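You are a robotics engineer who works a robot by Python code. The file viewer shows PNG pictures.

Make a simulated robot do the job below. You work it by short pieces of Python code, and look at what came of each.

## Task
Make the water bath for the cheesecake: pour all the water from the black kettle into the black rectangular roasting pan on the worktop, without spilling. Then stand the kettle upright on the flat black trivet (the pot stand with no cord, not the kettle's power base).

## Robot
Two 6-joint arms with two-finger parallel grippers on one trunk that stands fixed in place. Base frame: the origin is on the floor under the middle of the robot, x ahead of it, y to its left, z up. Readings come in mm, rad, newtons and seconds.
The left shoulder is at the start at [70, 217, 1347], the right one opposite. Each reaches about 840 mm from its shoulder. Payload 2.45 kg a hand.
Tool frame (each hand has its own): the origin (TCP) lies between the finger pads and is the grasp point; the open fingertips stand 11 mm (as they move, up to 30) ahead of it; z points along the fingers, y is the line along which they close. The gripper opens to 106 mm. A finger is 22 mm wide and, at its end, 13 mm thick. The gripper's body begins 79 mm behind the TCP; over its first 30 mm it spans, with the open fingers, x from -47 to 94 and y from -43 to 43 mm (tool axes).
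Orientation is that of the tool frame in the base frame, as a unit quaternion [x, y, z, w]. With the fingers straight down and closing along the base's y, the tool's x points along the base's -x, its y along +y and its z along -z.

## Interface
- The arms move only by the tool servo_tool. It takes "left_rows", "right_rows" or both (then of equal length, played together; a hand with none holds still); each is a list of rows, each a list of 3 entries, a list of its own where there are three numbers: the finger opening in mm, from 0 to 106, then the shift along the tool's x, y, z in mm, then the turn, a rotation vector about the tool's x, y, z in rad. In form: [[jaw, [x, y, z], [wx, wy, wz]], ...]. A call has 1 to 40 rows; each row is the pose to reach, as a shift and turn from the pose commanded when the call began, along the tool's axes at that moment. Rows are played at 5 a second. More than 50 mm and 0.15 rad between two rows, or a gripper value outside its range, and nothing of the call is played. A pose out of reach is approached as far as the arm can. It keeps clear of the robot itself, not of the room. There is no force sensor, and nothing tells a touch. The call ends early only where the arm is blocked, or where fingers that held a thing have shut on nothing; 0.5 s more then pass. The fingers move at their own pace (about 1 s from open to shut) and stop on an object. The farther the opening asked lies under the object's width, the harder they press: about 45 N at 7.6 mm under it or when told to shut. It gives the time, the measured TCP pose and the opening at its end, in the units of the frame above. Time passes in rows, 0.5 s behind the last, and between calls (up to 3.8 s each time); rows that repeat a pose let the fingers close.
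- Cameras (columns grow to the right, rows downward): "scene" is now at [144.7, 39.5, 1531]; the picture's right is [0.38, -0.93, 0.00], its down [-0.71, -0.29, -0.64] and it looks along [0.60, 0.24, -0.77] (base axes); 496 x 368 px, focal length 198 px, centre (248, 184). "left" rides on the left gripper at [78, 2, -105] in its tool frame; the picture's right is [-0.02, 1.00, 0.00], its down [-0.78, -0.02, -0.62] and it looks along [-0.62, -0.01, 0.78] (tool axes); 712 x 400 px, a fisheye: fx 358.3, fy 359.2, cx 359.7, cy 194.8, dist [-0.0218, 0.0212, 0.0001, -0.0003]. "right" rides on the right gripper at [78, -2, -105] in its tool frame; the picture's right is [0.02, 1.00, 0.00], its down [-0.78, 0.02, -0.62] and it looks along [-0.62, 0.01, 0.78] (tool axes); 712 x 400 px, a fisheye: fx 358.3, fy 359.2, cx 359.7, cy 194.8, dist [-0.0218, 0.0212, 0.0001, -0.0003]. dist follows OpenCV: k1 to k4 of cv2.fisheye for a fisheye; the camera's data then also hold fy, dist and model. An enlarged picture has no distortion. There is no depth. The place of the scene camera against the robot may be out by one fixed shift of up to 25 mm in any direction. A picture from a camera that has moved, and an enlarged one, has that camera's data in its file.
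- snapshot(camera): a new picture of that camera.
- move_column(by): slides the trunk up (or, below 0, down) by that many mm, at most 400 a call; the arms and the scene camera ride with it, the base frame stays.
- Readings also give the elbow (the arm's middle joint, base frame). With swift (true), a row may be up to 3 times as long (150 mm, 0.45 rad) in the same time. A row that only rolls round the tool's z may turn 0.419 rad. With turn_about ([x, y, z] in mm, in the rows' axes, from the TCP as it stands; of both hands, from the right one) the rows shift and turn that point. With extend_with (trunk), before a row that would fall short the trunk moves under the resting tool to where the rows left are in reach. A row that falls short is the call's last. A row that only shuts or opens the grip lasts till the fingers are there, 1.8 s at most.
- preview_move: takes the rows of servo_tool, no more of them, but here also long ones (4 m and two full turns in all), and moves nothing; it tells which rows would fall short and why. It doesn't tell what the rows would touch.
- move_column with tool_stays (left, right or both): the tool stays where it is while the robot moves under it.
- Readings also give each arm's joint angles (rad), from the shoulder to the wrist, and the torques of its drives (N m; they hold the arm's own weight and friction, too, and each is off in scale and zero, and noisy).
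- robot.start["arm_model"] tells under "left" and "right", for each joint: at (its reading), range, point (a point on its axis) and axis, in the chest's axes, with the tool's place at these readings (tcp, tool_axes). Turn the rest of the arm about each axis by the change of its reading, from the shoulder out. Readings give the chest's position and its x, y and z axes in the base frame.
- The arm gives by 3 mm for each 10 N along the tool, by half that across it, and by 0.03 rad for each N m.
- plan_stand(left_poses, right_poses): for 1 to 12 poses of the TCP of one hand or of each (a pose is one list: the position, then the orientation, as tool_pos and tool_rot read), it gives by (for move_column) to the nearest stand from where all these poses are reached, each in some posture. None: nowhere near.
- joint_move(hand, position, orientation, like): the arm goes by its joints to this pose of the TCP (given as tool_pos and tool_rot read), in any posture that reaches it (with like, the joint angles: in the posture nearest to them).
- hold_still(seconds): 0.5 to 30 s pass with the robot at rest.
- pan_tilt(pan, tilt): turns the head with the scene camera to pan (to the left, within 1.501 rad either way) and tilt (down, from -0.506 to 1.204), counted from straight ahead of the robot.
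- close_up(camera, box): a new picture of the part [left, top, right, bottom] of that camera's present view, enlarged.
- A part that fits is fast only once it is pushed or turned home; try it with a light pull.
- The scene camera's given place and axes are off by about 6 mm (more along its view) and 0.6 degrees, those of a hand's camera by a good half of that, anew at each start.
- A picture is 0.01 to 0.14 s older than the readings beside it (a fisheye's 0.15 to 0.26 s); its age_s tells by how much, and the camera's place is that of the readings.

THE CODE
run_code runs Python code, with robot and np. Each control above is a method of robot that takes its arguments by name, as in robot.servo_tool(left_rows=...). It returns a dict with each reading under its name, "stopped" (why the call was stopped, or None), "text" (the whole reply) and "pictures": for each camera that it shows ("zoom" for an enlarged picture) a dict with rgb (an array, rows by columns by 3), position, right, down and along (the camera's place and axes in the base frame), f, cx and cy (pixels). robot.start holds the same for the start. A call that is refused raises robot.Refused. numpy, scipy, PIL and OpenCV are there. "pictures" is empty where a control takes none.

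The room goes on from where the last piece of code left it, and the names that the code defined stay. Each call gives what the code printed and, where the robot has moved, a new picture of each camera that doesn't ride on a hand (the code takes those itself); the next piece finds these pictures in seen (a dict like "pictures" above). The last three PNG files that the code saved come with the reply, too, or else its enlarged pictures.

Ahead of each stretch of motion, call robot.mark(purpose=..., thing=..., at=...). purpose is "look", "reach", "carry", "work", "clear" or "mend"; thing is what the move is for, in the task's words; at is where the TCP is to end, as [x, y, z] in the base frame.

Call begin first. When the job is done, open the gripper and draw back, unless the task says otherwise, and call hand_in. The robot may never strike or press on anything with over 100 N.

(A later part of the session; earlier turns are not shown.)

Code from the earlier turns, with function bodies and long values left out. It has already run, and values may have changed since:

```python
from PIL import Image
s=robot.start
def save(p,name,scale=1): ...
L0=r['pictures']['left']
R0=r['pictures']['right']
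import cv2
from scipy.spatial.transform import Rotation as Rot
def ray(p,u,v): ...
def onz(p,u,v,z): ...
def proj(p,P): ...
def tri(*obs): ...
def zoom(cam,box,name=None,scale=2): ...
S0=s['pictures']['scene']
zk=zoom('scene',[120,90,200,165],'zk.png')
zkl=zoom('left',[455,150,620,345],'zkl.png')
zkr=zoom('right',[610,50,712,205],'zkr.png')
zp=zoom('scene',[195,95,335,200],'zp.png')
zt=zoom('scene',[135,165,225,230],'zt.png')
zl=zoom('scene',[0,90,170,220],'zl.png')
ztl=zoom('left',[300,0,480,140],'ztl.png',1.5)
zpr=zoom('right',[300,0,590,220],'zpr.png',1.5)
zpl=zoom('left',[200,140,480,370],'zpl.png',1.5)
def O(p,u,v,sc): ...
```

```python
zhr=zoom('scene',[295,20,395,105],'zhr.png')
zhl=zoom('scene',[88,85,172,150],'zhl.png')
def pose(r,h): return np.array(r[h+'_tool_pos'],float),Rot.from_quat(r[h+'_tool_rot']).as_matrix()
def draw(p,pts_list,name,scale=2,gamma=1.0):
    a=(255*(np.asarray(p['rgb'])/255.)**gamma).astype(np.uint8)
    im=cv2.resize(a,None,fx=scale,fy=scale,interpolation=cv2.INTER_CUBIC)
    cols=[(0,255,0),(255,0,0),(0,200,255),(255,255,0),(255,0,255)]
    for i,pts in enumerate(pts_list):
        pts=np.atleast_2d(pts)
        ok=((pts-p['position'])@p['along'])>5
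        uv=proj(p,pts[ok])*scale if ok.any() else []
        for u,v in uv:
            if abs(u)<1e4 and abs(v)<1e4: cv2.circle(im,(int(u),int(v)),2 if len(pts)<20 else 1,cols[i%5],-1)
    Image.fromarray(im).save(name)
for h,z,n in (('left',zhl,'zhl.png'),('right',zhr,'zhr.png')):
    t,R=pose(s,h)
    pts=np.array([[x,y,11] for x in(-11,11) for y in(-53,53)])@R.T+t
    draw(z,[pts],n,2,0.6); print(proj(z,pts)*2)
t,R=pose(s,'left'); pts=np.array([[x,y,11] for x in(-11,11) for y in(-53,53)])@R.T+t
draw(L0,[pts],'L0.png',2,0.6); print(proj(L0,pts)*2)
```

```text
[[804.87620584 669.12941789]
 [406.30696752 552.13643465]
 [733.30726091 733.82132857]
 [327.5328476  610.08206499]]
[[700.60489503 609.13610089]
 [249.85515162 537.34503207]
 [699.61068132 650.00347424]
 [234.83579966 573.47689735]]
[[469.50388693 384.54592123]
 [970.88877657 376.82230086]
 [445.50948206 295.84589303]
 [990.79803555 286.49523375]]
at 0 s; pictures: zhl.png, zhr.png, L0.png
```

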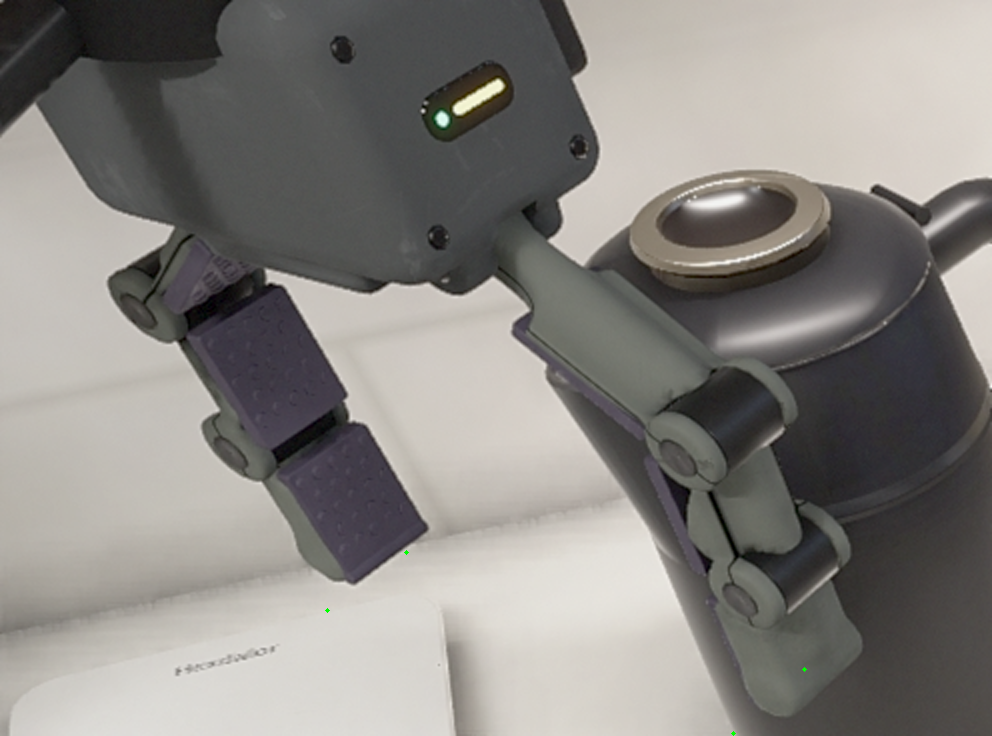

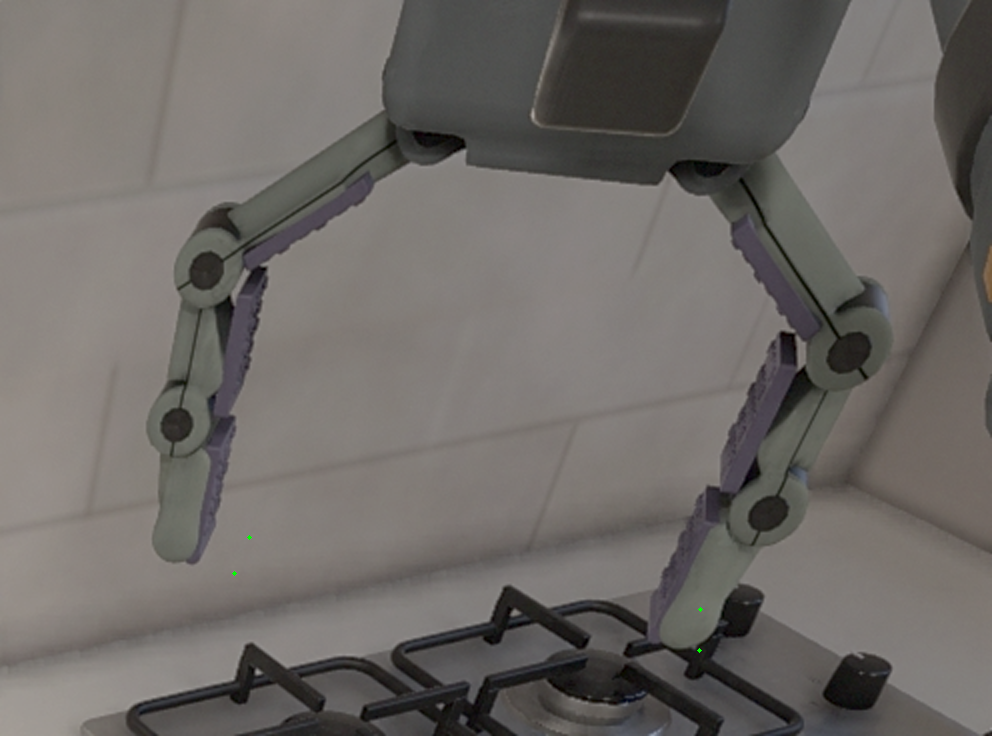

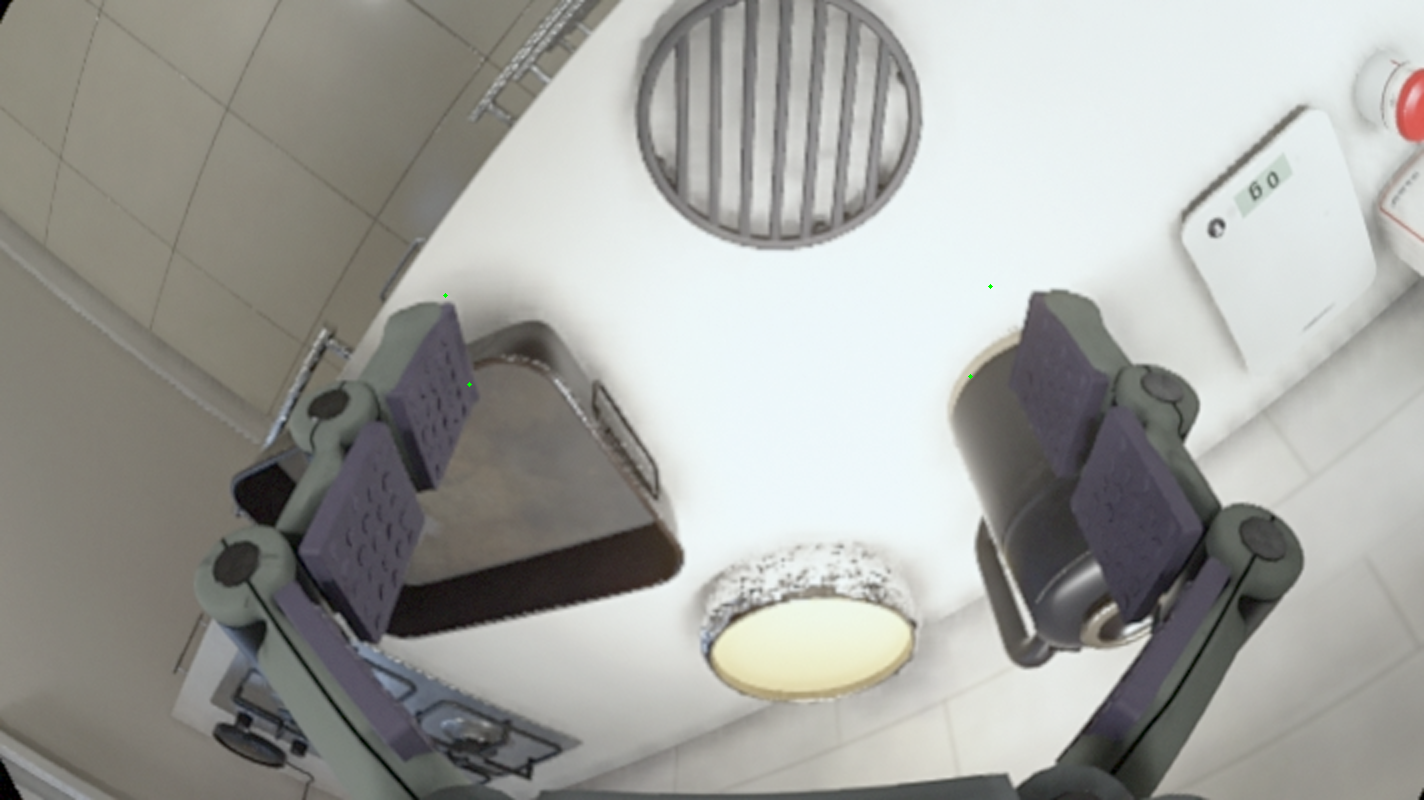

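```python
from scipy.optimize import least_squares
tL0,RL0=pose(s,'left'); tR0,RR0=pose(s,'right')
for p_ in (S0,zk,zp,zt,zl,zhl,zhr): p_['cam']='s'; p_['Rt']=np.eye(3)
for p_ in (L0,zkl,ztl,zpl): p_['cam']='l'; p_['Rt']=RL0
for p_ in (R0,zkr,zpr): p_['cam']='r'; p_['Rt']=RR0
CORR={'s':np.zeros(6),'l':np.zeros(6),'r':np.zeros(6)}
def cor(p,C=None):
    c=(C or CORR)[p['cam']]; q=dict(p); Rt=p['Rt']
    dR=Rot.from_rotvec(Rt@c[3:]).as_matrix()
    q['position']=np.array(p['position'])+Rt@c[:3]
    for k in('right','down','along'):
        v=dR@np.array(p[k]); q[k]=v/np.linalg.norm(v)
    return q
PTS={'hob':[(zp,722,62,2),(zpl,372,932,1.5),(R0,625,455,1.5)],
'r1':[(zp,845,392,2),(zpr,171,781,1.5)],'r2':[(zp,829,431,2),(zpr,174,744,1.5)],'r3':[(zp,865,458,2),(zpr,133,697,1.5)],'r4':[(zp,844,479,2),(zpr,148,686,1.5)],
'r5':[(zp,258,392,2),(zpr,847,566,1.5)],'r6':[(zp,252,459,2),(zpr,849,452,1.5)],
't1':[(zt,594,189,2),(ztl,493,873,1.5)],'t2':[(zt,311,530,2),(ztl,541,123,1.5)],
'lever':[(zk,531,114,2),(zkl,638,1149,2),(zkr,1250,1145,2)],
'tare':[(zl,679,411,2),(L0,1217,228,2)]}
CIR={'base':[(zk,2,[(432,628),(470,645),(520,652),(570,648),(620,634),(670,608),(705,575)]),(zkl,2,[(358,172),(300,200),(240,245),(190,300),(155,355)]),(zkr,2,[(880,330),(800,350),(700,388),(600,448),(500,545),(440,625),(408,700),(405,760)])],
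'lid':[(zk,2,[(445,270),(490,256),(535,234),(565,202),(579,178)]),(zkl,2,[(630,822),(570,853),(520,887),(475,935),(450,980),(443,1015)]),(zkr,2,[(1420,767),(1340,820),(1260,885),(1200,960),(1168,1030),(1168,1085)])],
'seam':[(zk,2,[(500,395),(560,375),(605,340),(628,305)]),(zkl,2,[(500,585),(440,625),(380,680),(340,740),(325,790)]),(zkr,2,[(1420,505),(1300,545),(1200,595),(1100,660),(1000,745),(930,820),(885,900)])],
'knob':[(zk,2,[(318,155),(345,118),(420,99),(475,110),(489,130),(460,168),(400,185),(345,182)]),(zkl,2,[(722,997),(670,1035),(643,1085),(665,1135),(740,1158),(830,1153),(905,1125)])],
'triv':[(zt,2,[(219,400),(240,475),(300,525),(400,550),(480,543),(600,490),(670,410),(695,320),(655,225),(570,182)]),(ztl,1.5,[(500,126),(590,128),(690,160),(785,235),(855,350),(878,480),(850,615),(700,805),(535,871),(370,850),(290,800),(195,680),(160,520),(185,380),(290,222),(390,157)])],
'cake':[(zp,2,[(70,150),(110,92),(220,64),(320,85),(359,135),(330,183),(220,220),(120,203)]),(zpl,1.5,[(603,755),(650,685),(790,644),(900,665),(962,725),(920,800),(770,841),(660,822)]),(zpr,1.5,[(850,848),(920,812),(1000,798),(1060,810),(920,1040),(1000,1008),(1060,972)])]}
FING=[(L0,2,'l',[('d',-1,328,404),('m',-1,236,563),('a',-1,454,305),('b',-1,479,395),('d',1,1163,387),('m',1,1263,538),('a',1,1033,295),('b',1,1009,384)]),
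(R0,1.5,'r',[('d',-1,247,284),('m',-1,180,390),('d',1,831,294),('m',1,893,402),('a',-1,334,216),('b',-1,350,281),('a',1,745,226),('b',1,727,290)]),
(zhl,2,'l',[('m',-1,678,458),('d',-1,739,600),('m',1,137,311),('d',1,229,454),('a',1,354,582),('b',1,428,528)]),
(zhr,2,'r',[('m',1,206,270),('d',1,177,425),('a',1,199,562),('m',-1,849,352),('d',-1,768,513),('a',-1,648,637)])]
P0={'s':np.zeros(6),'l':np.zeros(6),'r':np.zeros(6),'kc':[710,720],'base':[915,68],'lid':[1100,62],'seam':[1040,65],'knob':[1140,33],'triv':[457,462,922,82],'cake':[920,500,980,90],'fd':[12,62,-20],'fm':[12,65,-50],'ft':[11,53,11]}
for k,o in PTS.items(): P0[k]=tri(*[O(*a) for a in o])[0]
def solveBA(P0,extra=None):
    keys=list(P0); sz=[len(P0[k]) for k in keys]; ix=np.cumsum([0]+sz)
    un=lambda x:{k:x[ix[i]:ix[i+1]] for i,k in enumerate(keys)}
    def res(x):
        P=un(x); out=[]; cache={}
        def C(p):
            if id(p) not in cache: cache[id(p)]=cor(p,P)
            return cache[id(p)]
        out+=list(P['s'][:3]/14)+list(P['s'][3:]/0.01)
        for h in'lr': out+=list(P[h][:3]/3.5)+list(P[h][3:]/0.006)
        for k,o in PTS.items():
            for p,u,v,sc in o: out+=list((proj(C(p),P[k])[0]-np.array([u,v])/sc)/p['f']/0.002)
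        for k,o in CIR.items():
            c=np.r_[P['kc'],P[k]] if len(P[k])==2 else P[k]
            for p,sc,uv in o:
                q=C(p); uv=np.array(uv)/sc
                a=[]
                for u,v in uv:
                    X=onz(q,u,v,c[2]); a.append(np.arctan2(X[1]-c[1],X[0]-c[0]))
                a=np.array(a); f=lambda a:proj(q,np.c_[c[0]+c[3]*np.cos(a),c[1]+c[3]*np.sin(a),0*a+c[2]])
                w=f(a); T=f(a+1e-3)-w; T/=np.linalg.norm(T,axis=1)[:,None]
                out+=list(((uv-w)[:,0]*T[:,1]-(uv-w)[:,1]*T[:,0])/p['f']/0.0025)
        for p,sc,h,obs in FING:
            t,R=(tL0,RL0) if h=='l' else (tR0,RR0)
            for k,sg,u,v in obs:
                X={'d':P['fd'],'m':P['fm'],'a':P['ft'],'b':P['ft']*[-1,1,1]}[k]*[1,sg,1]
                out+=list((proj(C(p),t+R@X)[0]-np.array([u,v])/sc)/p['f']/0.003)
        out+=list((P['ft']-[11,53,11])/[1,2,1])
        if extra: out+=list(extra(P,C))
        return np.array(out)
    r=least_squares(res,np.concatenate([np.array(P0[k],float) for k in keys]),loss='soft_l1',x_scale='jac')
    print('rms',np.sqrt(np.mean(r.fun**2)),'max',np.abs(r.fun).max())
    return un(r.x)
np.set_printoptions(precision=3,suppress=True,linewidth=160)
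P=solveBA(P0)
for k,v in P.items(): print(k,v)
for k in'slr': CORR[k]=P[k]
```

```text
rms 5.006302412310438 max 24.656700754292533
s [ -8.578 -12.393   9.358  -0.002   0.012   0.007]
l [-4.067 -5.934  6.806 -0.008  0.008  0.003]
r [-0.14  -1.927 -0.329 -0.001  0.001 -0.001]
kc [645.142 649.411]
base [802.882 116.138]
lid [846.645 453.494]
seam [906.664 206.084]
knob [1154.326   30.256]
triv [453.008 461.568 909.169  82.412]
cake [969.176 506.589 964.273 107.403]
fd [ 12.078  65.439 -19.624]
fm [ 11.797  66.355 -51.427]
ft [10.581 53.381 10.809]
hob [1351.85   193.062  895.525]
r1 [864.317  10.645 957.676]
r2 [854.425  12.126 932.375]
r3 [808.546 -11.24  958.088]
r4 [816.439  -3.989 930.639]
r5 [723.62  352.689 958.719]
r6 [668.268 330.298 958.005]
t1 [534.036 458.242 912.878]
t2 [370.211 463.841 910.731]
lever [ 750.819  675.978 1108.898]
tare [514.755 820.13  902.36 ]
at 0 s; pictures: none, as the robot has not moved
```

```python
def fitc(X):
    X=np.array(X)[:,:2]; A=np.c_[2*X,np.ones(len(X))]; c=np.linalg.lstsq(A,(X**2).sum(1),rcond=None)[0]
    r=np.sqrt(c[2]+c[:2]@c[:2]); return c[:2],r,np.std(np.linalg.norm(X-c[:2],axis=1))
for k,z in(('base',905),('seam',1030),('lid',1090),('knob',1140),('triv',912),('cake',964)):
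    for p,sc,uv in CIR[k]:
        print(k,p['cam'],fitc([onz(cor(p),u/sc,v/sc,z) for u,v in uv]))
```

```text
base s (array([692.741, 691.321]), np.float64(78.1187065803277), np.float64(0.14534009941830303))
base l (array([700.116, 698.479]), np.float64(86.17689188899247), np.float64(0.3182717238315852))
base r (array([687.202, 691.937]), np.float64(74.9612903461672), np.float64(0.6540274016474983))
seam s (array([702.149, 698.917]), np.float64(66.593046891635), np.float64(0.6755616838527838))
seam l (array([711.683, 710.142]), np.float64(83.79681823284301), np.float64(0.03484378733509731))
seam r (array([691.563, 711.73 ]), np.float64(70.30333191588491), np.float64(0.3806095430481759))
lid s (array([701.504, 703.251]), np.float64(66.16775391688941), np.float64(0.6674580520911454))
lid l (array([710.166, 698.54 ]), np.float64(66.84064806022164), np.float64(0.19630431110967464))
lid r (array([691.059, 707.434]), np.float64(63.59407672901577), np.float64(0.6322905482344869))
knob s (array([667.278, 660.301]), np.float64(33.56691039604752), np.float64(0.9148226647089965))
knob l (array([666.696, 670.082]), np.float64(34.582294709484394), np.float64(0.9014000755935028))
triv s (array([450.838, 459.909]), np.float64(82.1667817489999), np.float64(0.6412610981073082))
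triv l (array([452.412, 461.249]), np.float64(81.93827215323444), np.float64(0.4232919396244294))
cake s (array([966.864, 504.08 ]), np.float64(107.51508659875712), np.float64(0.9539929680111624))
cake l (array([970.135, 506.986]), np.float64(106.36600159457082), np.float64(0.7813242879785367))
cake r (array([969.673, 508.227]), np.float64(108.89482095266449), np.float64(1.6255760909197485))
at 0 s; pictures: none, as the robot has not moved
```

```python
P0=dict(P); P0.update(kc=[695,695],base=[905,78],seam=[1032,70],lid=[1092,65],knob=[1115,35])
P=solveBA(P0)
for k,v in P.items(): print(k,v)
for k in'slr': CORR[k]=P[k]
def T3(*obs): return tri(*[(cor(p),u/sc,v/sc) for p,u,v,sc in obs])
print('handle top corner',T3((zk,655,140,2),(zkl,420,1135,2),(zkr,890,1215,2)))
print('handle low corner',T3((zk,722,355,2),(zkl,262,770,2),(zkr,480,1010,2)))
```

```text
rms 0.46544386041905345 max 1.7369229878424168
s [-10.851 -10.154   8.795  -0.001   0.009   0.001]
l [-3.612 -4.661  6.079  0.     0.009  0.007]
r [ 0.266 -1.457 -1.026  0.002  0.002  0.   ]
kc [684.784 678.642]
base [914.947  74.294]
lid [1105.082   62.362]
seam [1049.542   68.387]
knob [1128.571   34.417]
triv [450.803 457.918 915.372  81.353]
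cake [966.843 502.186 966.089 106.896]
fd [ 12.324  65.662 -19.944]
fm [ 12.126  66.478 -51.934]
ft [10.637 53.711 10.87 ]
hob [1343.042  188.397  901.189]
r1 [862.672   9.162 959.223]
r2 [852.808  10.63  933.949]
r3 [807.406 -12.55  958.996]
r4 [815.151  -5.362 931.782]
r5 [722.687 350.324 960.597]
r6 [667.649 328.433 959.489]
t1 [531.043 454.507 918.632]
t2 [369.039 460.528 917.13 ]
lever [ 750.635  672.946 1108.908]
tare [506.201 797.292 921.404]
handle top corner (array([ 788.8,  643.9, 1084.6]), [0.7, 0.5, 0.9])
handle low corner (array([794. , 643.9, 967.6]), [1.5, 1.2, 1.0])
at 0 s; pictures: none, as the robot has not moved
```

```python
robot.mark(purpose='look',thing='black kettle and its power base',at=[395,426,1249])
r=robot.pan_tilt(pan=1.0,tilt=0.65); print(r['text'])
S1=robot.snapshot(camera='scene')['pictures']['scene']; save(S1,'S1.png',2.5)
print({k:v for k,v in S1.items() if k!='rgb'})
```

```text
time: 1.4
left_tool_pos: [395.3, 425.8, 1248.9]
left_tool_rot: [0.0, 1.0, -0.001, -0.001]
left_finger_gap: 106.0
left_joint angles: [0.257, 1.738, 0.0, 1.939, 1.819, -1.751, 0.368]
left_joint torques: [7.51, 11.21, -0.05, -1.21, 0.02, 0.04, -0.05]
left_elbow: [89.3, 506.0, 1401.9]
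right_tool_pos: [607.1, 15.9, 1353.7]
right_tool_rot: [-0.001, 1.0, -0.001, 0.0]
right_finger_gap: 106.3
right_joint angles: [1.894, -0.38, 0.0, 0.141, 0.129, -2.009, 0.417]
right_joint torques: [20.39, 2.66, -1.28, 6.3, -0.11, -0.14, 0.0]
right_elbow: [322.7, -106.0, 1461.8]
trunk travel left (down, up): [-820.0, 120.0]
chest position: [3.7, 2.2, 1347.3]
chest axes: [[1.0, 0.0, -0.0031], [0.0, 1.0, -0.0019], [0.0031, 0.0019, 1.0]]
head pan, tilt: [1.0, 0.649]
{'position': array([ 114.9,   96.7, 1554. ]), 'right': array([ 0.842, -0.539, -0.002]), 'down': array([-0.328, -0.51 , -0.795]), 'along': array([ 0.428,  0.67 , -0.607]), 'f': 198.0, 'cx': 248.0, 'cy': 184.0, 'age_s': 0.041}
at 1 s; pictures: scene, S1.png
```

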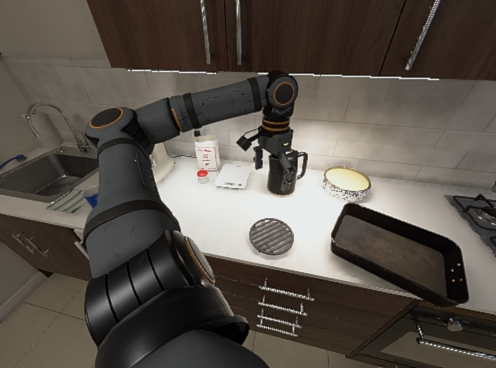

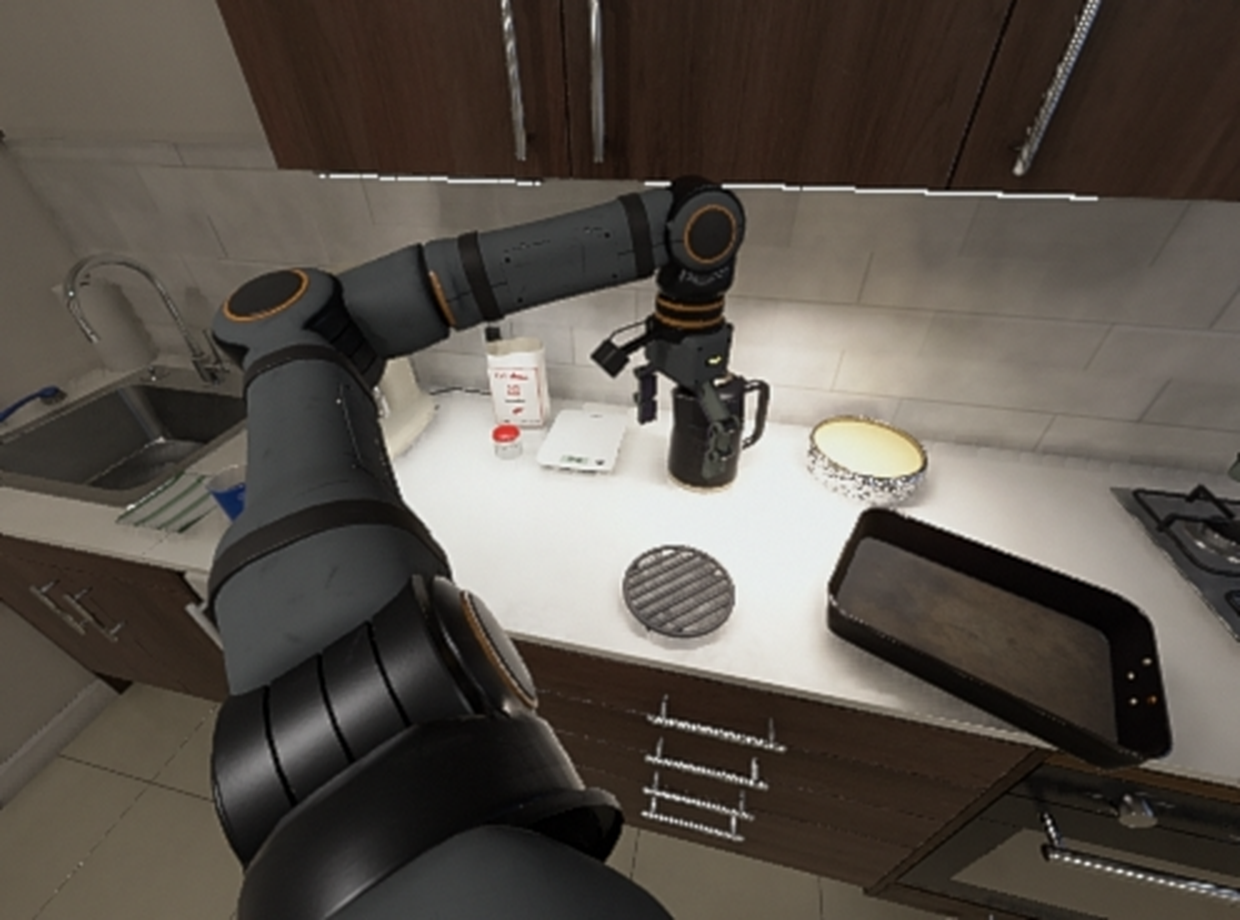

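```python
last=r
def tagscene(p):
    A0=np.c_[S0['right'],S0['down'],S0['along']]; A=np.c_[p['right'],p['down'],p['along']]
    p['cam']='s'; p['Rt']=A@A0.T; return p
tagscene(S1)
zk1=tagscene(zoom('scene',[245,140,325,202],None)); draw(zk1,[],'zk1.png',2.5,0.6)
def circ(c,n=90): a=np.linspace(0,2*np.pi,n); return np.c_[c[0]+c[3]*np.cos(a),c[1]+c[3]*np.sin(a),0*a+c[2]]
draw(cor(zk1),[circ(np.r_[P['kc'],P[k]]) for k in('base','seam','lid','knob')]+[np.array([[788.8,643.9,1084.6],[794,643.9,967.6]])],'zk1.png',2.5,0.6)
print('edge',[onz(cor(p),u/sc,v/sc,900).round() for p,u,v,sc in[(zt,332,735,2),(zt,990,505,2),(zp,440,733,2),(zp,990,538,2),(ztl,0,222,1.5),(ztl,160,0,1.5),(zpr,700,0,1.5),(zpr,225,450,1.5),(S1,510,633,2.5),(S1,180,560,2.5)]])
print('wall',[onz(cor(p),u/sc,v/sc,900).round() for p,u,v,sc in[(zpl,320,1040,1.5),(zpl,700,848,1.5),(zpl,1060,668,1.5),(zkl,1420,355,2),(zkl,80,1025,2),(zkr,105,1338,2),(zkr,840,992,2)]])
print('scale',[onz(cor(zl),u/2,v/2,921).round() for u,v in[(482,485),(725,425),(710,268),(495,318)]])
print('pan rim s',[onz(cor(zp),u/2,v/2,978).round() for u,v in[(310,281),(760,281),(840,330),(905,515),(850,573),(300,573),(234,520),(250,330)]])
print('pan rim r',[onz(cor(zpr),u/1.5,v/1.5,978).round() for u,v in[(780,760),(280,900),(195,860),(70,600),(110,505),(770,252),(880,320),(868,680)]])
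print('pan rim l',[onz(cor(zpl),u/1.5,v/1.5,978).round() for u,v in[(520,620),(60,748),(200,250),(350,280),(550,550)]])
print('robot base',[onz(cor(S0),u,v,250).round() for u,v in[(222,322),(240,320),(290,350)]])
```

```text
edge [array([316., 418., 900.]), array([472., 263., 900.]), array([562., 166., 900.]), array([ 832., -102.,  900.]), array([386., 347., 900.]), array([348., 385., 900.]), array([504., 226., 900.]), array([691.,  35., 900.]), array([200., 530., 900.]), array([-226.,  972.,  900.])]
wall [array([1573.,  102.,  900.]), array([1210.,  461.,  900.]), array([982., 689., 900.]), array([700., 975., 900.]), array([1032.,  644.,  900.]), array([988., 687., 900.]), array([822., 854., 900.])]
scale [array([391., 874., 921.]), array([508., 753., 921.]), array([657., 910., 921.]), array([ 535., 1029.,  921.])]
pan rim s [array([818., 356., 978.]), array([929.,  81., 978.]), array([898.,  23., 978.]), array([747., -40., 978.]), array([692., -19., 978.]), array([580., 257., 978.]), array([603., 307., 978.]), array([757., 371., 978.])]
pan rim r [array([828., 348., 978.]), array([937.,  78., 978.]), array([907.,  24., 978.]), array([743., -42., 978.]), array([695., -21., 978.]), array([585., 251., 978.]), array([609., 307., 978.]), array([777., 376., 978.])]
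pan rim l [array([818., 359., 978.]), array([931.,  86., 978.]), array([583., 254., 978.]), array([599., 309., 978.]), array([764., 378., 978.])]
robot base [array([178., 200., 250.]), array([222., 114., 250.]), array([ 203., -167.,  250.])]
at 1 s; pictures: zk1.png
```

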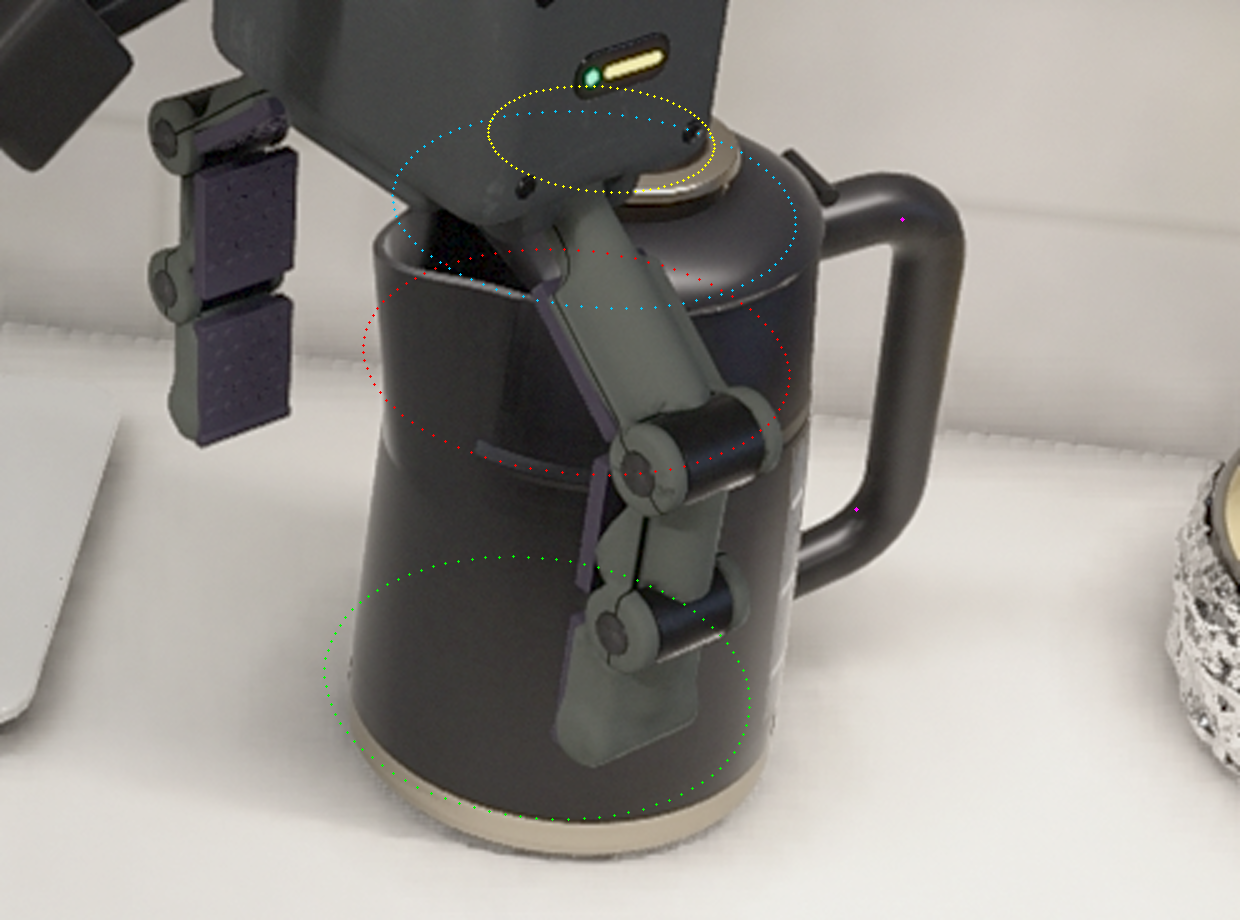

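```python
AM=s['arm_model']
def fk(q,h='left',full=False):
    m=AM[h]; R=np.eye(3); t=np.zeros(3); pts=[]
    for i in range(7):
        p=np.array(m['point'][i]); pts.append(R@p+t)
        if i==2: continue
        a=np.array(m['axis'][i]); a=a/np.linalg.norm(a)
        Ri=Rot.from_rotvec(a*(q[i]-m['at'][i])).as_matrix()
        t=t+R@(p-Ri@p); R=R@Ri
    T=R@np.array(m['tcp'])+t; Rt=R@np.array(m['tool_axes']).T
    return (T,Rt,np.array(pts)) if full else (T,Rt)
CA=np.array(s['chest axes']).T
def fkb(q,cz,h='left'):
    T,R,pts=fk(q,h,True); c=np.array([3.7,2.2,cz])
    return CA@T+c,CA@R,pts@CA.T+c
print(fkb(s['left_joint angles'],1347.3))
print(fkb(last['left_joint angles'],1347.3)[:2])
print(fk([0,0,0,0,0,0,0],full=True))
def Rdir(yaw,pitch=0,roll=0):
    # tool z at heading yaw, pitched down by pitch (deg); roll 0: tool x up (camera on top)
    R0_=np.array([[0,0,1],[0,-1,0],[1,0,0]],float).T
    return Rot.from_euler('ZYX',[yaw,pitch,roll],degrees=True).as_matrix()@R0_
def PQ(p,R): return [float(x) for x in list(p)+list(Rot.from_matrix(R).as_quat())]
for d in (800,820,830,840,850,860):
    p=np.array([70+d*np.cos(.534),217+d*np.sin(.534),1050])
    print(d,robot.plan_stand(left_poses=[PQ(p,Rdir(30.6))])['text'])
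```

```text
(array([ 390.464,  423.225, 1251.085]), array([[-1.   , -0.001,  0.001],
       [-0.001,  1.   ,  0.001],
       [-0.001,  0.001, -1.   ]]), array([[  69.545,  147.328, 1347.727],
       [  69.518,  216.328, 1347.796],
       [  65.806,  304.438, 1361.433],
       [  85.805,  510.186, 1400.987],
       [ 189.404,  500.768, 1427.231],
       [ 390.294,  422.918, 1468.089],
       [ 390.284,  423.018, 1413.088]]))
(array([ 390.434,  422.69 , 1251.075]), array([[-1.   ,  0.001,  0.   ],
       [ 0.001,  1.   ,  0.   ],
       [-0.   ,  0.   , -1.   ]]))
(array([  68.454,  215.756, -835.934]), array([[-1.   ,  0.   ,  0.003],
       [ 0.   ,  1.   ,  0.002],
       [-0.003,  0.002, -1.   ]]), array([[  65.9  ,  145.1  ,    0.9  ],
       [  65.918,  214.1  ,    1.098],
       [  66.166,  214.247,  -88.137],
       [  96.43 ,  214.612, -296.417],
       [  67.21 ,  214.858, -399.646],
       [  67.835,  215.304, -618.932],
       [  67.933,  215.422, -673.932]]))
800 by: -300.0
820 by: None
830 by: None
840 by: None
850 by: None
860 by: None
at 1 s; pictures: scene
```

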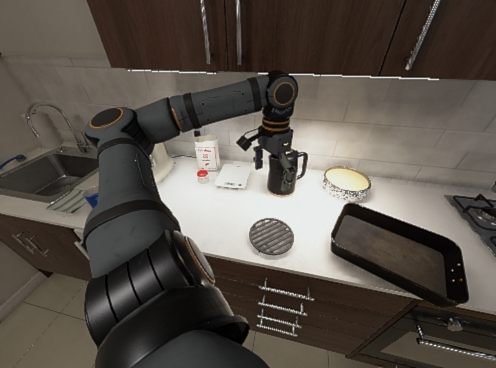

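```python
IDX=[0,1,3,4,5,6]
def ik(p,R,cz,q0,h='left'):
    rg=np.array(AM[h]['range'])[IDX]
    def full(x): q=np.zeros(7); q[IDX]=x; return q
    def f(x):
        T,Rt,_=fkb(full(x),cz,h); return np.r_[T-p,200*Rot.from_matrix(Rt@R.T).as_rotvec()]
    r=least_squares(f,np.clip(np.array(q0)[IDX],rg[:,0]+1e-4,rg[:,1]-1e-4),bounds=(rg[:,0],rg[:,1]))
    return full(r.x),float(np.linalg.norm(r.fun))
def row(p0,R0_,p,R,jaw):
    return [float(jaw),[float(x) for x in R0_.T@(np.array(p)-p0)],[float(x) for x in Rot.from_matrix(R0_.T@R).as_rotvec()]]
bar=np.array([790,644,1062.])
tl,Rl=pose(last,'left')
for hd in (35,40,45,48,50):
    R=Rdir(hd); p=bar-18*R[:,2]
    q,e=ik(p,R,1062,[1.4,.45,0,.4,1,-.4,0]); print(hd,p,q,round(e,2))
    p2=p+[0,0,285]
    print(robot.preview_move(left_rows=[row(tl,Rl,p2,R,106)])['text'])
```

```text
35 [ 775.255  633.676 1062.   ] [1.549 0.502 0.    0.035 1.712 0.12  1.439] 17.03
left hand would fall short: row 1 (row 1: joint 2 at its end (1 is at the shoulder); short by 342.0 mm and 2.094 rad; another posture of the arm reaches the last pose; with extend_with the robot looks for a place from which the rows are in reach)
40 [ 776.211  632.43  1062.   ] [1.194 0.503 0.    0.641 2.557 0.409 0.729] 0.0
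left hand would fall short: row 1 (row 1: joint 2 at its end (1 is at the shoulder); short by 345.0 mm and 2.077 rad; another posture of the arm reaches the last pose; with extend_with the robot looks for a place from which the rows are in reach)
45 [ 777.272  631.272 1062.   ] [1.254 0.46  0.    0.548 2.284 0.458 0.951] 0.0
left hand would fall short: row 1 (row 1: joint 2 at its end (1 is at the shoulder); short by 350.0 mm and 2.042 rad; another posture of the arm reaches the last pose; with extend_with the robot looks for a place from which the rows are in reach)
48 [ 777.956  630.623 1062.   ] [1.311 0.435 0.    0.453 2.109 0.486 1.096] 0.0
left hand would fall short: row 1 (row 1: joint 2 at its end (1 is at the shoulder); short by 352.0 mm and 2.025 rad; another posture of the arm reaches the last pose; with extend_with the robot looks for a place from which the rows are in reach)
50 [ 778.43   630.211 1062.   ] [1.373 0.417 0.    0.346 1.96  0.501 1.223] 0.0
left hand would fall short: row 1 (row 1: joint 2 at its end (1 is at the shoulder); short by 352.0 mm and 2.007 rad; another posture of the arm reaches the last pose; with extend_with the robot looks for a place from which the rows are in reach)
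at 1 s; pictures: scene
```

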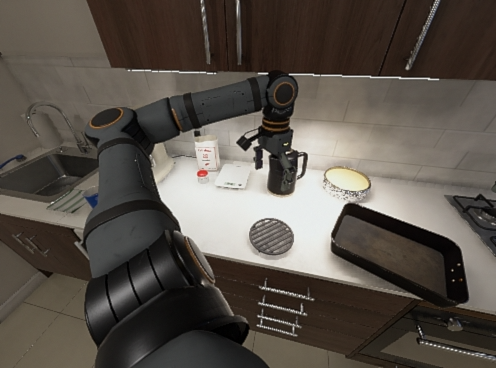

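```python
def fkb(q,cz,h='left'):
    T,R,pts=fk(q,h,True); c=np.array([3.7+4.7,2.2+2.7,cz-2])
    return CA@T+c,CA@R,pts@CA.T+c
# camera box extent
q_=cor(zl)
for u,v in[(320,105),(345,40),(466,85),(442,152),(350,15)]:
    o,d=ray(q_,u/2,v/2)
    print([ (RL0.T@(o+d*(426+dy-o[1])/d[1]-tL0)).round() for dy in(-15,15)])
for v_ in(800,834,870):
    o,d=ray(cor(S1),800/2.5,184/2.5); n=np.array([1,1,0])/2**.5
    print('cab',v_,o+d*(v_-o@n)/(d@n))
def topdist(X):
    X=np.atleast_2d(X); dv=np.maximum(518-(X[:,0]+X[:,1])/2**.5,0); dz=np.maximum(X[:,2]-900,0); return np.hypot(dv,dz)
def armclear(q,cz,h='left'):
    T,R,pts=fkb(q,cz,h); L=np.linspace(0,1,12)[:,None]
    seg=lambda a,b:a+(b-a)*L
    return min(topdist(seg(pts[2],pts[3])).min()-55,topdist(seg(pts[3],pts[4])).min()-55,topdist(seg(pts[4],pts[5])).min()-42)
for cz in(1070,1100,1120):
  for hd,zb in((50,18),(53,20),(55,22),(58,22)):
    R=Rdir(hd,0,180); p=bar-zb*R[:,2]
    q,e=ik(p,R,cz,[1.3,.45,0,.45,-1,-.5,1]); print(cz,hd,zb,q,round(e,2),round(armclear(q,cz)))
q0=np.array(last['left_joint angles'])
for p,hd,pt in(([690,500,1140],45,0),([670,480,1150],45,0),([690,500,1110],45,0)):
    q1,e=ik(np.array(p),Rdir(hd,pt,180),1090,[1.,.3,0,1.2,-.7,-.7,.7]); print('target',p,q1,round(e,2))
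    for a in np.linspace(0,1,11):
        q=q0+(q1-q0)*a; T,R,pts=fkb(q,1090)
        print('  ',round(a,1),T.round(),'z',R[:,2].round(2),'wr',pts[5].round(),'el',pts[3].round(),'v',round((T[0]+T[1])/2**.5),'clr',round(armclear(q,1090)))
```

```text
[array([ 110.,  -15., -129.]), array([  98.,   15., -117.])]
[array([  94.,  -15., -140.]), array([  81.,   15., -129.])]
[array([  73.,  -15., -117.]), array([  58.,   15., -103.])]
[array([  91.,  -15., -104.]), array([ 77.,  15., -90.])]
[array([  89.,  -15., -145.]), array([  75.,   15., -134.])]
cab 800 [ 624.761  506.61  1461.446]
cab 834 [ 651.052  528.402 1456.426]
cab 870 [ 678.889  551.477 1451.11 ]
1070 50 18 [ 1.278  0.423  0.     0.495 -1.054 -0.537  1.119] 0.0 58
1070 53 20 [ 1.341  0.398  0.     0.388 -1.206 -0.576  1.246] 0.0 69
1070 55 22 [ 1.418  0.38   0.     0.253 -1.35  -0.599  1.374] 0.0 83
1070 58 22 [ 1.454  0.366  0.     0.191 -1.419 -0.64   1.434] 5.83 89
1100 50 18 [ 1.238  0.421  0.     0.472 -1.139 -0.519  1.233] 0.0 71
1100 53 20 [ 1.31   0.396  0.     0.35  -1.297 -0.561  1.366] 0.0 83
1100 55 22 [ 1.401  0.378  0.     0.191 -1.459 -0.587  1.511] 0.63 100
1100 58 22 [ 1.403  0.366  0.     0.191 -1.462 -0.635  1.512] 6.68 100
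1120 50 18 [ 1.224  0.418  0.     0.435 -1.22  -0.505  1.331] 0.0 82
1120 53 20 [ 1.321  0.392  0.     0.269 -1.414 -0.548  1.498] 0.0 99
1120 55 22 [ 1.367  0.378  0.     0.191 -1.493 -0.584  1.568] 1.91 107
1120 58 22 [ 1.369  0.366  0.     0.191 -1.49  -0.631  1.562] 7.91 108
target [690, 500, 1140] [ 0.825  0.396  0.     1.562 -0.544 -1.062  0.584] 0.0
   0.0 [395. 425. 992.] z [ 0.  0. -1.] wr [ 395.  425. 1209.] el [  90.  512. 1144.] v 580 clr 206
   0.1 [443. 453. 989.] z [ 0.2   0.06 -0.98] wr [ 399.  440. 1202.] el [  99.  516. 1107.] v 633 clr 168
   0.2 [489. 478. 993.] z [ 0.38  0.13 -0.92] wr [ 406.  451. 1192.] el [ 113.  515. 1071.] v 684 clr 132
   0.3 [ 530.  501. 1002.] z [ 0.53  0.2  -0.83] wr [ 415.  457. 1181.] el [ 130.  508. 1038.] v 729 clr 98
   0.4 [ 566.  521. 1014.] z [ 0.64  0.29 -0.72] wr [ 428.  459. 1170.] el [ 150.  497. 1007.] v 769 clr 68
   0.5 [ 597.  536. 1029.] z [ 0.71  0.37 -0.6 ] wr [ 443.  455. 1158.] el [173. 480. 981.] v 801 clr 43
   0.6 [ 623.  545. 1046.] z [ 0.75  0.46 -0.47] wr [ 460.  445. 1149.] el [198. 458. 959.] v 826 clr 24
   0.7 [ 645.  547. 1065.] z [ 0.77  0.54 -0.35] wr [ 479.  429. 1141.] el [224. 432. 942.] v 843 clr 11
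   0.8 [ 663.  540. 1086.] z [ 0.76  0.61 -0.23] wr [ 499.  408. 1137.] el [250. 403. 930.] v 851 clr 3
   0.9 [ 678.  525. 1111.] z [ 0.74  0.67 -0.12] wr [ 518.  380. 1136.] el [274. 370. 924.] v 851 clr 3
   1.0 [ 690.  500. 1140.] z [0.71 0.71 0.  ] wr [ 537.  347. 1140.] el [296. 334. 924.] v 841 clr 9
target [670, 480, 1150] [ 0.796  0.374  0.     1.675 -0.547 -1.141  0.543] 0.0
   0.0 [395. 425. 992.] z [ 0.  0. -1.] wr [ 395.  425. 1209.] el [  90.  512. 1144.] v 580 clr 206
   0.1 [441. 449. 987.] z [ 0.19  0.06 -0.98] wr [ 399.  436. 1200.] el [ 100.  517. 1106.] v 629 clr 167
   0.2 [485. 471. 989.] z [ 0.37  0.13 -0.92] wr [ 405.  444. 1189.] el [ 113.  515. 1070.] v 676 clr 130
   0.3 [525. 490. 997.] z [ 0.51  0.2  -0.83] wr [ 414.  446. 1178.] el [ 130.  508. 1035.] v 718 clr 96
   0.4 [ 562.  505. 1010.] z [ 0.63  0.28 -0.73] wr [ 425.  444. 1167.] el [ 151.  496. 1004.] v 754 clr 66
   0.5 [ 593.  516. 1026.] z [ 0.71  0.36 -0.61] wr [ 439.  438. 1158.] el [173. 478. 977.] v 784 clr 41
   0.6 [ 618.  522. 1045.] z [ 0.76  0.44 -0.48] wr [ 454.  426. 1150.] el [198. 456. 954.] v 806 clr 22
   0.7 [ 638.  521. 1067.] z [ 0.78  0.52 -0.36] wr [ 470.  408. 1144.] el [223. 429. 936.] v 820 clr 9
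   0.8 [ 654.  515. 1092.] z [ 0.77  0.59 -0.23] wr [ 487.  386. 1142.] el [248. 398. 924.] v 826 clr 3
   0.9 [ 664.  501. 1119.] z [ 0.75  0.66 -0.11] wr [ 502.  358. 1144.] el [272. 365. 917.] v 824 clr 4
   1.0 [ 670.  480. 1150.] z [0.71 0.71 0.  ] wr [ 517.  327. 1150.] el [293. 328. 916.] v 813 clr 11
target [690, 500, 1110] [ 0.753  0.401  0.     1.573 -0.569 -1.031  0.645] 0.0
   0.0 [395. 425. 992.] z [ 0.  0. -1.] wr [ 395.  425. 1209.] el [  90.  512. 1144.] v 580 clr 206
   0.1 [443. 453. 987.] z [ 0.2   0.06 -0.98] wr [ 400.  440. 1199.] el [  99.  516. 1107.] v 633 clr 168
   0.2 [489. 478. 988.] z [ 0.38  0.13 -0.92] wr [ 407.  450. 1188.] el [ 112.  515. 1071.] v 684 clr 131
   0.3 [530. 502. 994.] z [ 0.52  0.21 -0.83] wr [ 417.  456. 1174.] el [ 129.  509. 1037.] v 729 clr 97
   0.4 [ 566.  521. 1004.] z [ 0.63  0.29 -0.72] wr [ 429.  458. 1160.] el [ 148.  497. 1005.] v 769 clr 67
   0.5 [ 597.  537. 1016.] z [ 0.7   0.38 -0.6 ] wr [ 444.  454. 1146.] el [169. 480. 978.] v 801 clr 42
   0.6 [ 622.  545. 1030.] z [ 0.74  0.47 -0.48] wr [ 461.  444. 1134.] el [192. 459. 954.] v 826 clr 22
   0.7 [ 644.  547. 1046.] z [ 0.76  0.55 -0.36] wr [ 480.  428. 1123.] el [216. 433. 935.] v 842 clr 7
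   0.8 [ 662.  540. 1064.] z [ 0.75  0.62 -0.23] wr [ 499.  407. 1115.] el [240. 403. 921.] v 850 clr -2
   0.9 [ 677.  525. 1085.] z [ 0.73  0.67 -0.12] wr [ 518.  379. 1110.] el [262. 371. 912.] v 850 clr -5
   1.0 [ 690.  500. 1110.] z [0.71 0.71 0.  ] wr [ 537.  347. 1110.] el [283. 335. 909.] v 841 clr -2
at 1 s; pictures: none, as the robot has not moved
```

```python
def handpts(g):
    o=[]
    for sg in(-1,1):
        for z,t in((29,13),(20,13),(10,13),(4,18),(-1,19.5),(-6,18),(-15,15),(-27,19.5),(-33,21.5),(-39,19.5)):
            for x in(-11,11): o+=[[x,sg*(g/2+t),z],[x,sg*g/2,z]]
        for z in(-50,-65,-80): o+=[[x,sg*(max(g/2+19,35)),z] for x in(-11,11)]
        for z in(-79,-95,-110,-140):
            for x in(-47,0,47): o.append([x,sg*43,z])
        for z in(-95,-130):
            for x in(70,110): o.append([x,sg*20,z])
    return np.array(o,float)
def bodyclear(p,R,g,kc):
    X=handpts(g)@R.T+p; r=np.interp(X[:,2],[900,915,1049.5,1105,1130],[74.5,74.3,68.4,62.4,35])
    d=np.linalg.norm(X[:,:2]-kc,axis=1)-r; d=np.hypot(np.maximum(d,0),np.maximum(X[:,2]-1130,0))+np.minimum(d,0)*(X[:,2]<1130)
    return round(d.min(),1),handpts(g)[d.argmin()]
Rg=Rdir(52,0,180); print(Rg)
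pg=bar-20*Rg[:,2]
print('final',bodyclear(pg,Rg,21,P['kc']),bodyclear(pg,Rg,28,P['kc']))
ppre=pg-55*Rg[:,2]-25*Rg[:,1]
qpre,e=ik(ppre,Rg,1090,[1.,.3,0,1.2,-.7,-.7,.7]); print(ppre,qpre,e,armclear(qpre,1090),bodyclear(ppre,Rg,30,P['kc']))
for a in np.linspace(0,1,11):
    q=q0+(qpre-q0)*a; T,R,pts=fkb(q,1347.3); X=handpts(30)@R.T+T
    print('  ',round(a,1),T.round(),'wr',pts[5].round(),'v',round((T[0]+T[1])/2**.5),'zrange',X[:,2].min().round(),X[:,2].max().round())
from scipy.spatial.transform import Slerp
def lin(p0,Ra,p1,Rb,n):
    u=np.arange(1,n+1)/n; u=u*u*(3-2*u); sl=Slerp([0,1],Rot.from_matrix([Ra,Rb]))
    return [(p0+(p1-p0)*a,sl(a).as_matrix()) for a in u]
tr,Rr=pose(last,'right')
for pr,Rp in (([580,-170,1260],Rdir(45,50,180)),([580,-170,1230],Rdir(50,50,180)),([560,-170,1220],Rdir(50,50,180))):
    pr=np.array(pr,float); path=lin(tr,Rr,pr,Rp,13)
    print(ik(pr,Rp,1347.3,[1.2,.1,0,1.2,0.3,-1.8,0],'right'))
    print(robot.preview_move(right_rows=[row(tr,Rr,p,R,106) for p,R in path])['text'])
```

```text
[[ 0.    -0.788  0.616]
 [-0.     0.616  0.788]
 [-1.    -0.     0.   ]]
final (np.float64(5.6), array([ 11.,  32., -33.])) (np.float64(2.2), array([ 11. ,  35.5, -33. ]))
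[ 763.526  569.508 1062.   ] [ 1.031  0.35   0.     0.895 -0.949 -0.758  1.006] 2.6692804814111937e-13 21.636918316850554 (np.float64(33.4), array([11., 28., 29.]))
   0.0 [ 395.  425. 1249.] wr [ 395.  425. 1466.] v 580 zrange 1220.0 1389.0
   0.1 [ 457.  478. 1258.] wr [ 401.  461. 1467.] v 661 zrange 1226.0 1406.0
   0.2 [ 508.  534. 1270.] wr [ 409.  493. 1459.] v 736 zrange 1239.0 1415.0
   0.3 [ 545.  588. 1280.] wr [ 422.  519. 1444.] v 801 zrange 1250.0 1418.0
   0.4 [ 574.  635. 1285.] wr [ 439.  537. 1424.] v 855 zrange 1255.0 1415.0
   0.5 [ 597.  669. 1285.] wr [ 462.  544. 1401.] v 895 zrange 1241.0 1405.0
   0.6 [ 620.  688. 1283.] wr [ 491.  540. 1377.] v 925 zrange 1223.0 1392.0
   0.7 [ 647.  688. 1282.] wr [ 525.  524. 1355.] v 944 zrange 1209.0 1380.0
   0.8 [ 680.  669. 1287.] wr [ 561.  495. 1337.] v 954 zrange 1200.0 1370.0
   0.9 [ 719.  630. 1299.] wr [ 597.  453. 1325.] v 954 zrange 1200.0 1365.0
   1.0 [ 764.  570. 1319.] wr [ 630.  398. 1319.] v 943 zrange 1209.0 1366.0
(array([ 0.775,  0.235,  0.   ,  1.86 ,  0.784, -1.996, -0.335]), 3.4693131467823425e-13)
right hand would fall short: row 2, 3, 4, 5, 6, 7, 8, 9, 10, 11, 12, 13 (row 2: joint 2, 3 at its end (1 is at the shoulder); short by 11.0 mm and 0.052 rad; another posture of the arm reaches the last pose; with extend_with the robot looks for a place from which the rows are in reach)
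(array([ 0.71 ,  0.262,  0.   ,  1.838,  0.843, -1.941, -0.431]), 1.2904874347390686e-13)
right hand would fall short: row 2, 3, 4, 5, 6, 7, 8, 9, 10, 11, 12, 13 (row 2: joint 2, 3 at its end (1 is at the shoulder); short by 12.0 mm and 0.052 rad; another posture of the arm reaches the last pose; with extend_with the robot looks for a place from which the rows are in reach)
(array([ 0.638,  0.298,  0.   ,  1.927,  0.884, -1.932, -0.393]), 5.829899524646689e-13)
right hand would fall short: row 2, 3, 4, 5, 6, 7, 8, 9, 10, 11, 12, 13 (row 2: joint 2, 3 at its end (1 is at the shoulder); short by 13.0 mm and 0.052 rad; another posture of the arm reaches the last pose; with extend_with the robot looks for a place from which the rows are in reach)
at 1 s; pictures: scene
```

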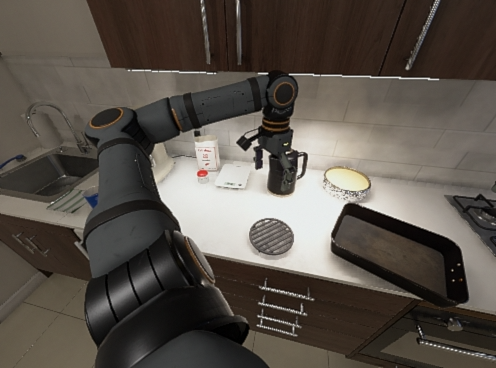

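```python
ppre=pg-70*Rg[:,2]-62*Rg[:,1]+[0,0,10]
qpre,e=ik(ppre,Rg,1090,[1.,.3,0,1.2,-.7,-.7,.7]); print(ppre,qpre,e,armclear(qpre,1090),bodyclear(ppre,Rg,106,P['kc']))
pr=np.array([580,-170,1225.]); Rp=Rdir(50,50,180)
qr,e2=ik(pr,Rp,1347.3,[.7,.26,0,1.84,0.84,-1.9,-.4],'right'); print(qr,e2)
qr0=np.array(last['right_joint angles'])
print([fkb(qr0+(qr-qr0)*a,1347.3,'right')[0].round() for a in np.linspace(0,1,6)])
def show(r):
    global last; last=r
    p,R=pose(r,'left')
    e=Rot.from_matrix(R@Rdir(0,0,180).T).as_euler('ZYX',degrees=True)
    print('t',r['time'],'stopped',r['stopped'],'pos',p,'ypr',e.round(2),'gap',r['left_finger_gap'],'q',r['left_joint angles'],'tau',r['left_joint torques'],'elbow',r['left_elbow'],'chest',r['chest position'])
if e<.1 and e2<.1 and qpre[3]>.5:
    robot.mark(purpose='clear',thing='roasting pan (right hand out of the way)',at=pr.tolist())
    r=robot.joint_move(hand='right',position=pr.tolist(),orientation=PQ(pr,Rp)[3:],like=qr.tolist()); print(r['text'])
    robot.mark(purpose='reach',thing='black kettle',at=pg.round().tolist())
    ph=ppre+[0,0,257]
    r=robot.joint_move(hand='left',position=ph.tolist(),orientation=PQ(ph,Rg)[3:],like=qpre.tolist()); show(r)
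```

```text
[ 783.447  534.908 1072.   ] [ 1.11   0.27   0.     0.803 -1.059 -0.778  1.053] 5.422764500690748e-13 37.99172999981384 (np.float64(35.8), array([11., 66., 29.]))
[ 0.697  0.263  0.     1.84   0.841 -1.932 -0.437] 4.0497763979857264e-11
[array([ 607.,   16., 1355.]), array([ 651.,  -12., 1336.]), array([ 676.,  -60., 1310.]), array([ 672., -112., 1280.]), array([ 639., -153., 1251.]), array([ 580., -170., 1225.])]
Traceback (most recent call last):
  File "code16", line 15, in <module>
    r=robot.joint_move(hand='right',position=pr.tolist(),orientation=PQ(pr,Rp)[3:],like=qr.tolist()); print(r['text'])
Refused: it found no way there; nothing moved
at 1 s; pictures: scene
```

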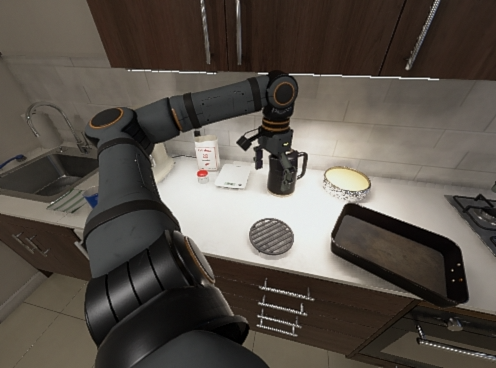

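```python
def jpath(qa,qb,n,h,cz,pcur,Rcur,delay4=0.0):
    T0,R0_,_=fkb(qa,cz,h); out=[]
    for a in np.arange(1,n+1)/n:
        a=a*a*(3-2*a); q=qa+(qb-qa)*a
        T,R,_=fkb(q,cz,h); out.append((T+(pcur-T0),Rcur@R0_.T@R))
    return out
for qb in ([.85,.25,0,1.5,.8,-1.65,-.3],[1.25,.15,0,.8,.9,-1.45,-.2],[1.55,.15,0,.12,.9,-1.3,-.1]):
    qb=np.array(qb); T,R,_=fkb(qb,1347.3,'right'); print(T,R[:,2],R[:,0])
    path=jpath(qr0,qb,14,'right',1347.3,tr,Rr)
    print(robot.preview_move(right_rows=[row(tr,Rr,p,R,106) for p,R in path])['text'])
    print(robot.plan_stand(right_poses=[PQ(T,R)])['text'])
print(robot.plan_stand(right_poses=[PQ(pr,Rp)])['text'])
print(robot.plan_stand(left_poses=[PQ(ppre+[0,0,257],Rg)])['text'])
```

```text
[ 678.452 -187.298 1242.728] [ 0.548  0.523 -0.652] [-0.616 -0.275 -0.738]
every row is in reach
by: 0.0
[ 767.676 -145.605 1289.997] [ 0.496  0.69  -0.527] [-0.757  0.046 -0.652]
every row is in reach
by: None
[ 783.592 -155.987 1247.672] [ 0.434  0.696 -0.572] [-0.898  0.282 -0.338]
every row is in reach
by: None
by: 0.0
by: None
at 1 s; pictures: scene
```

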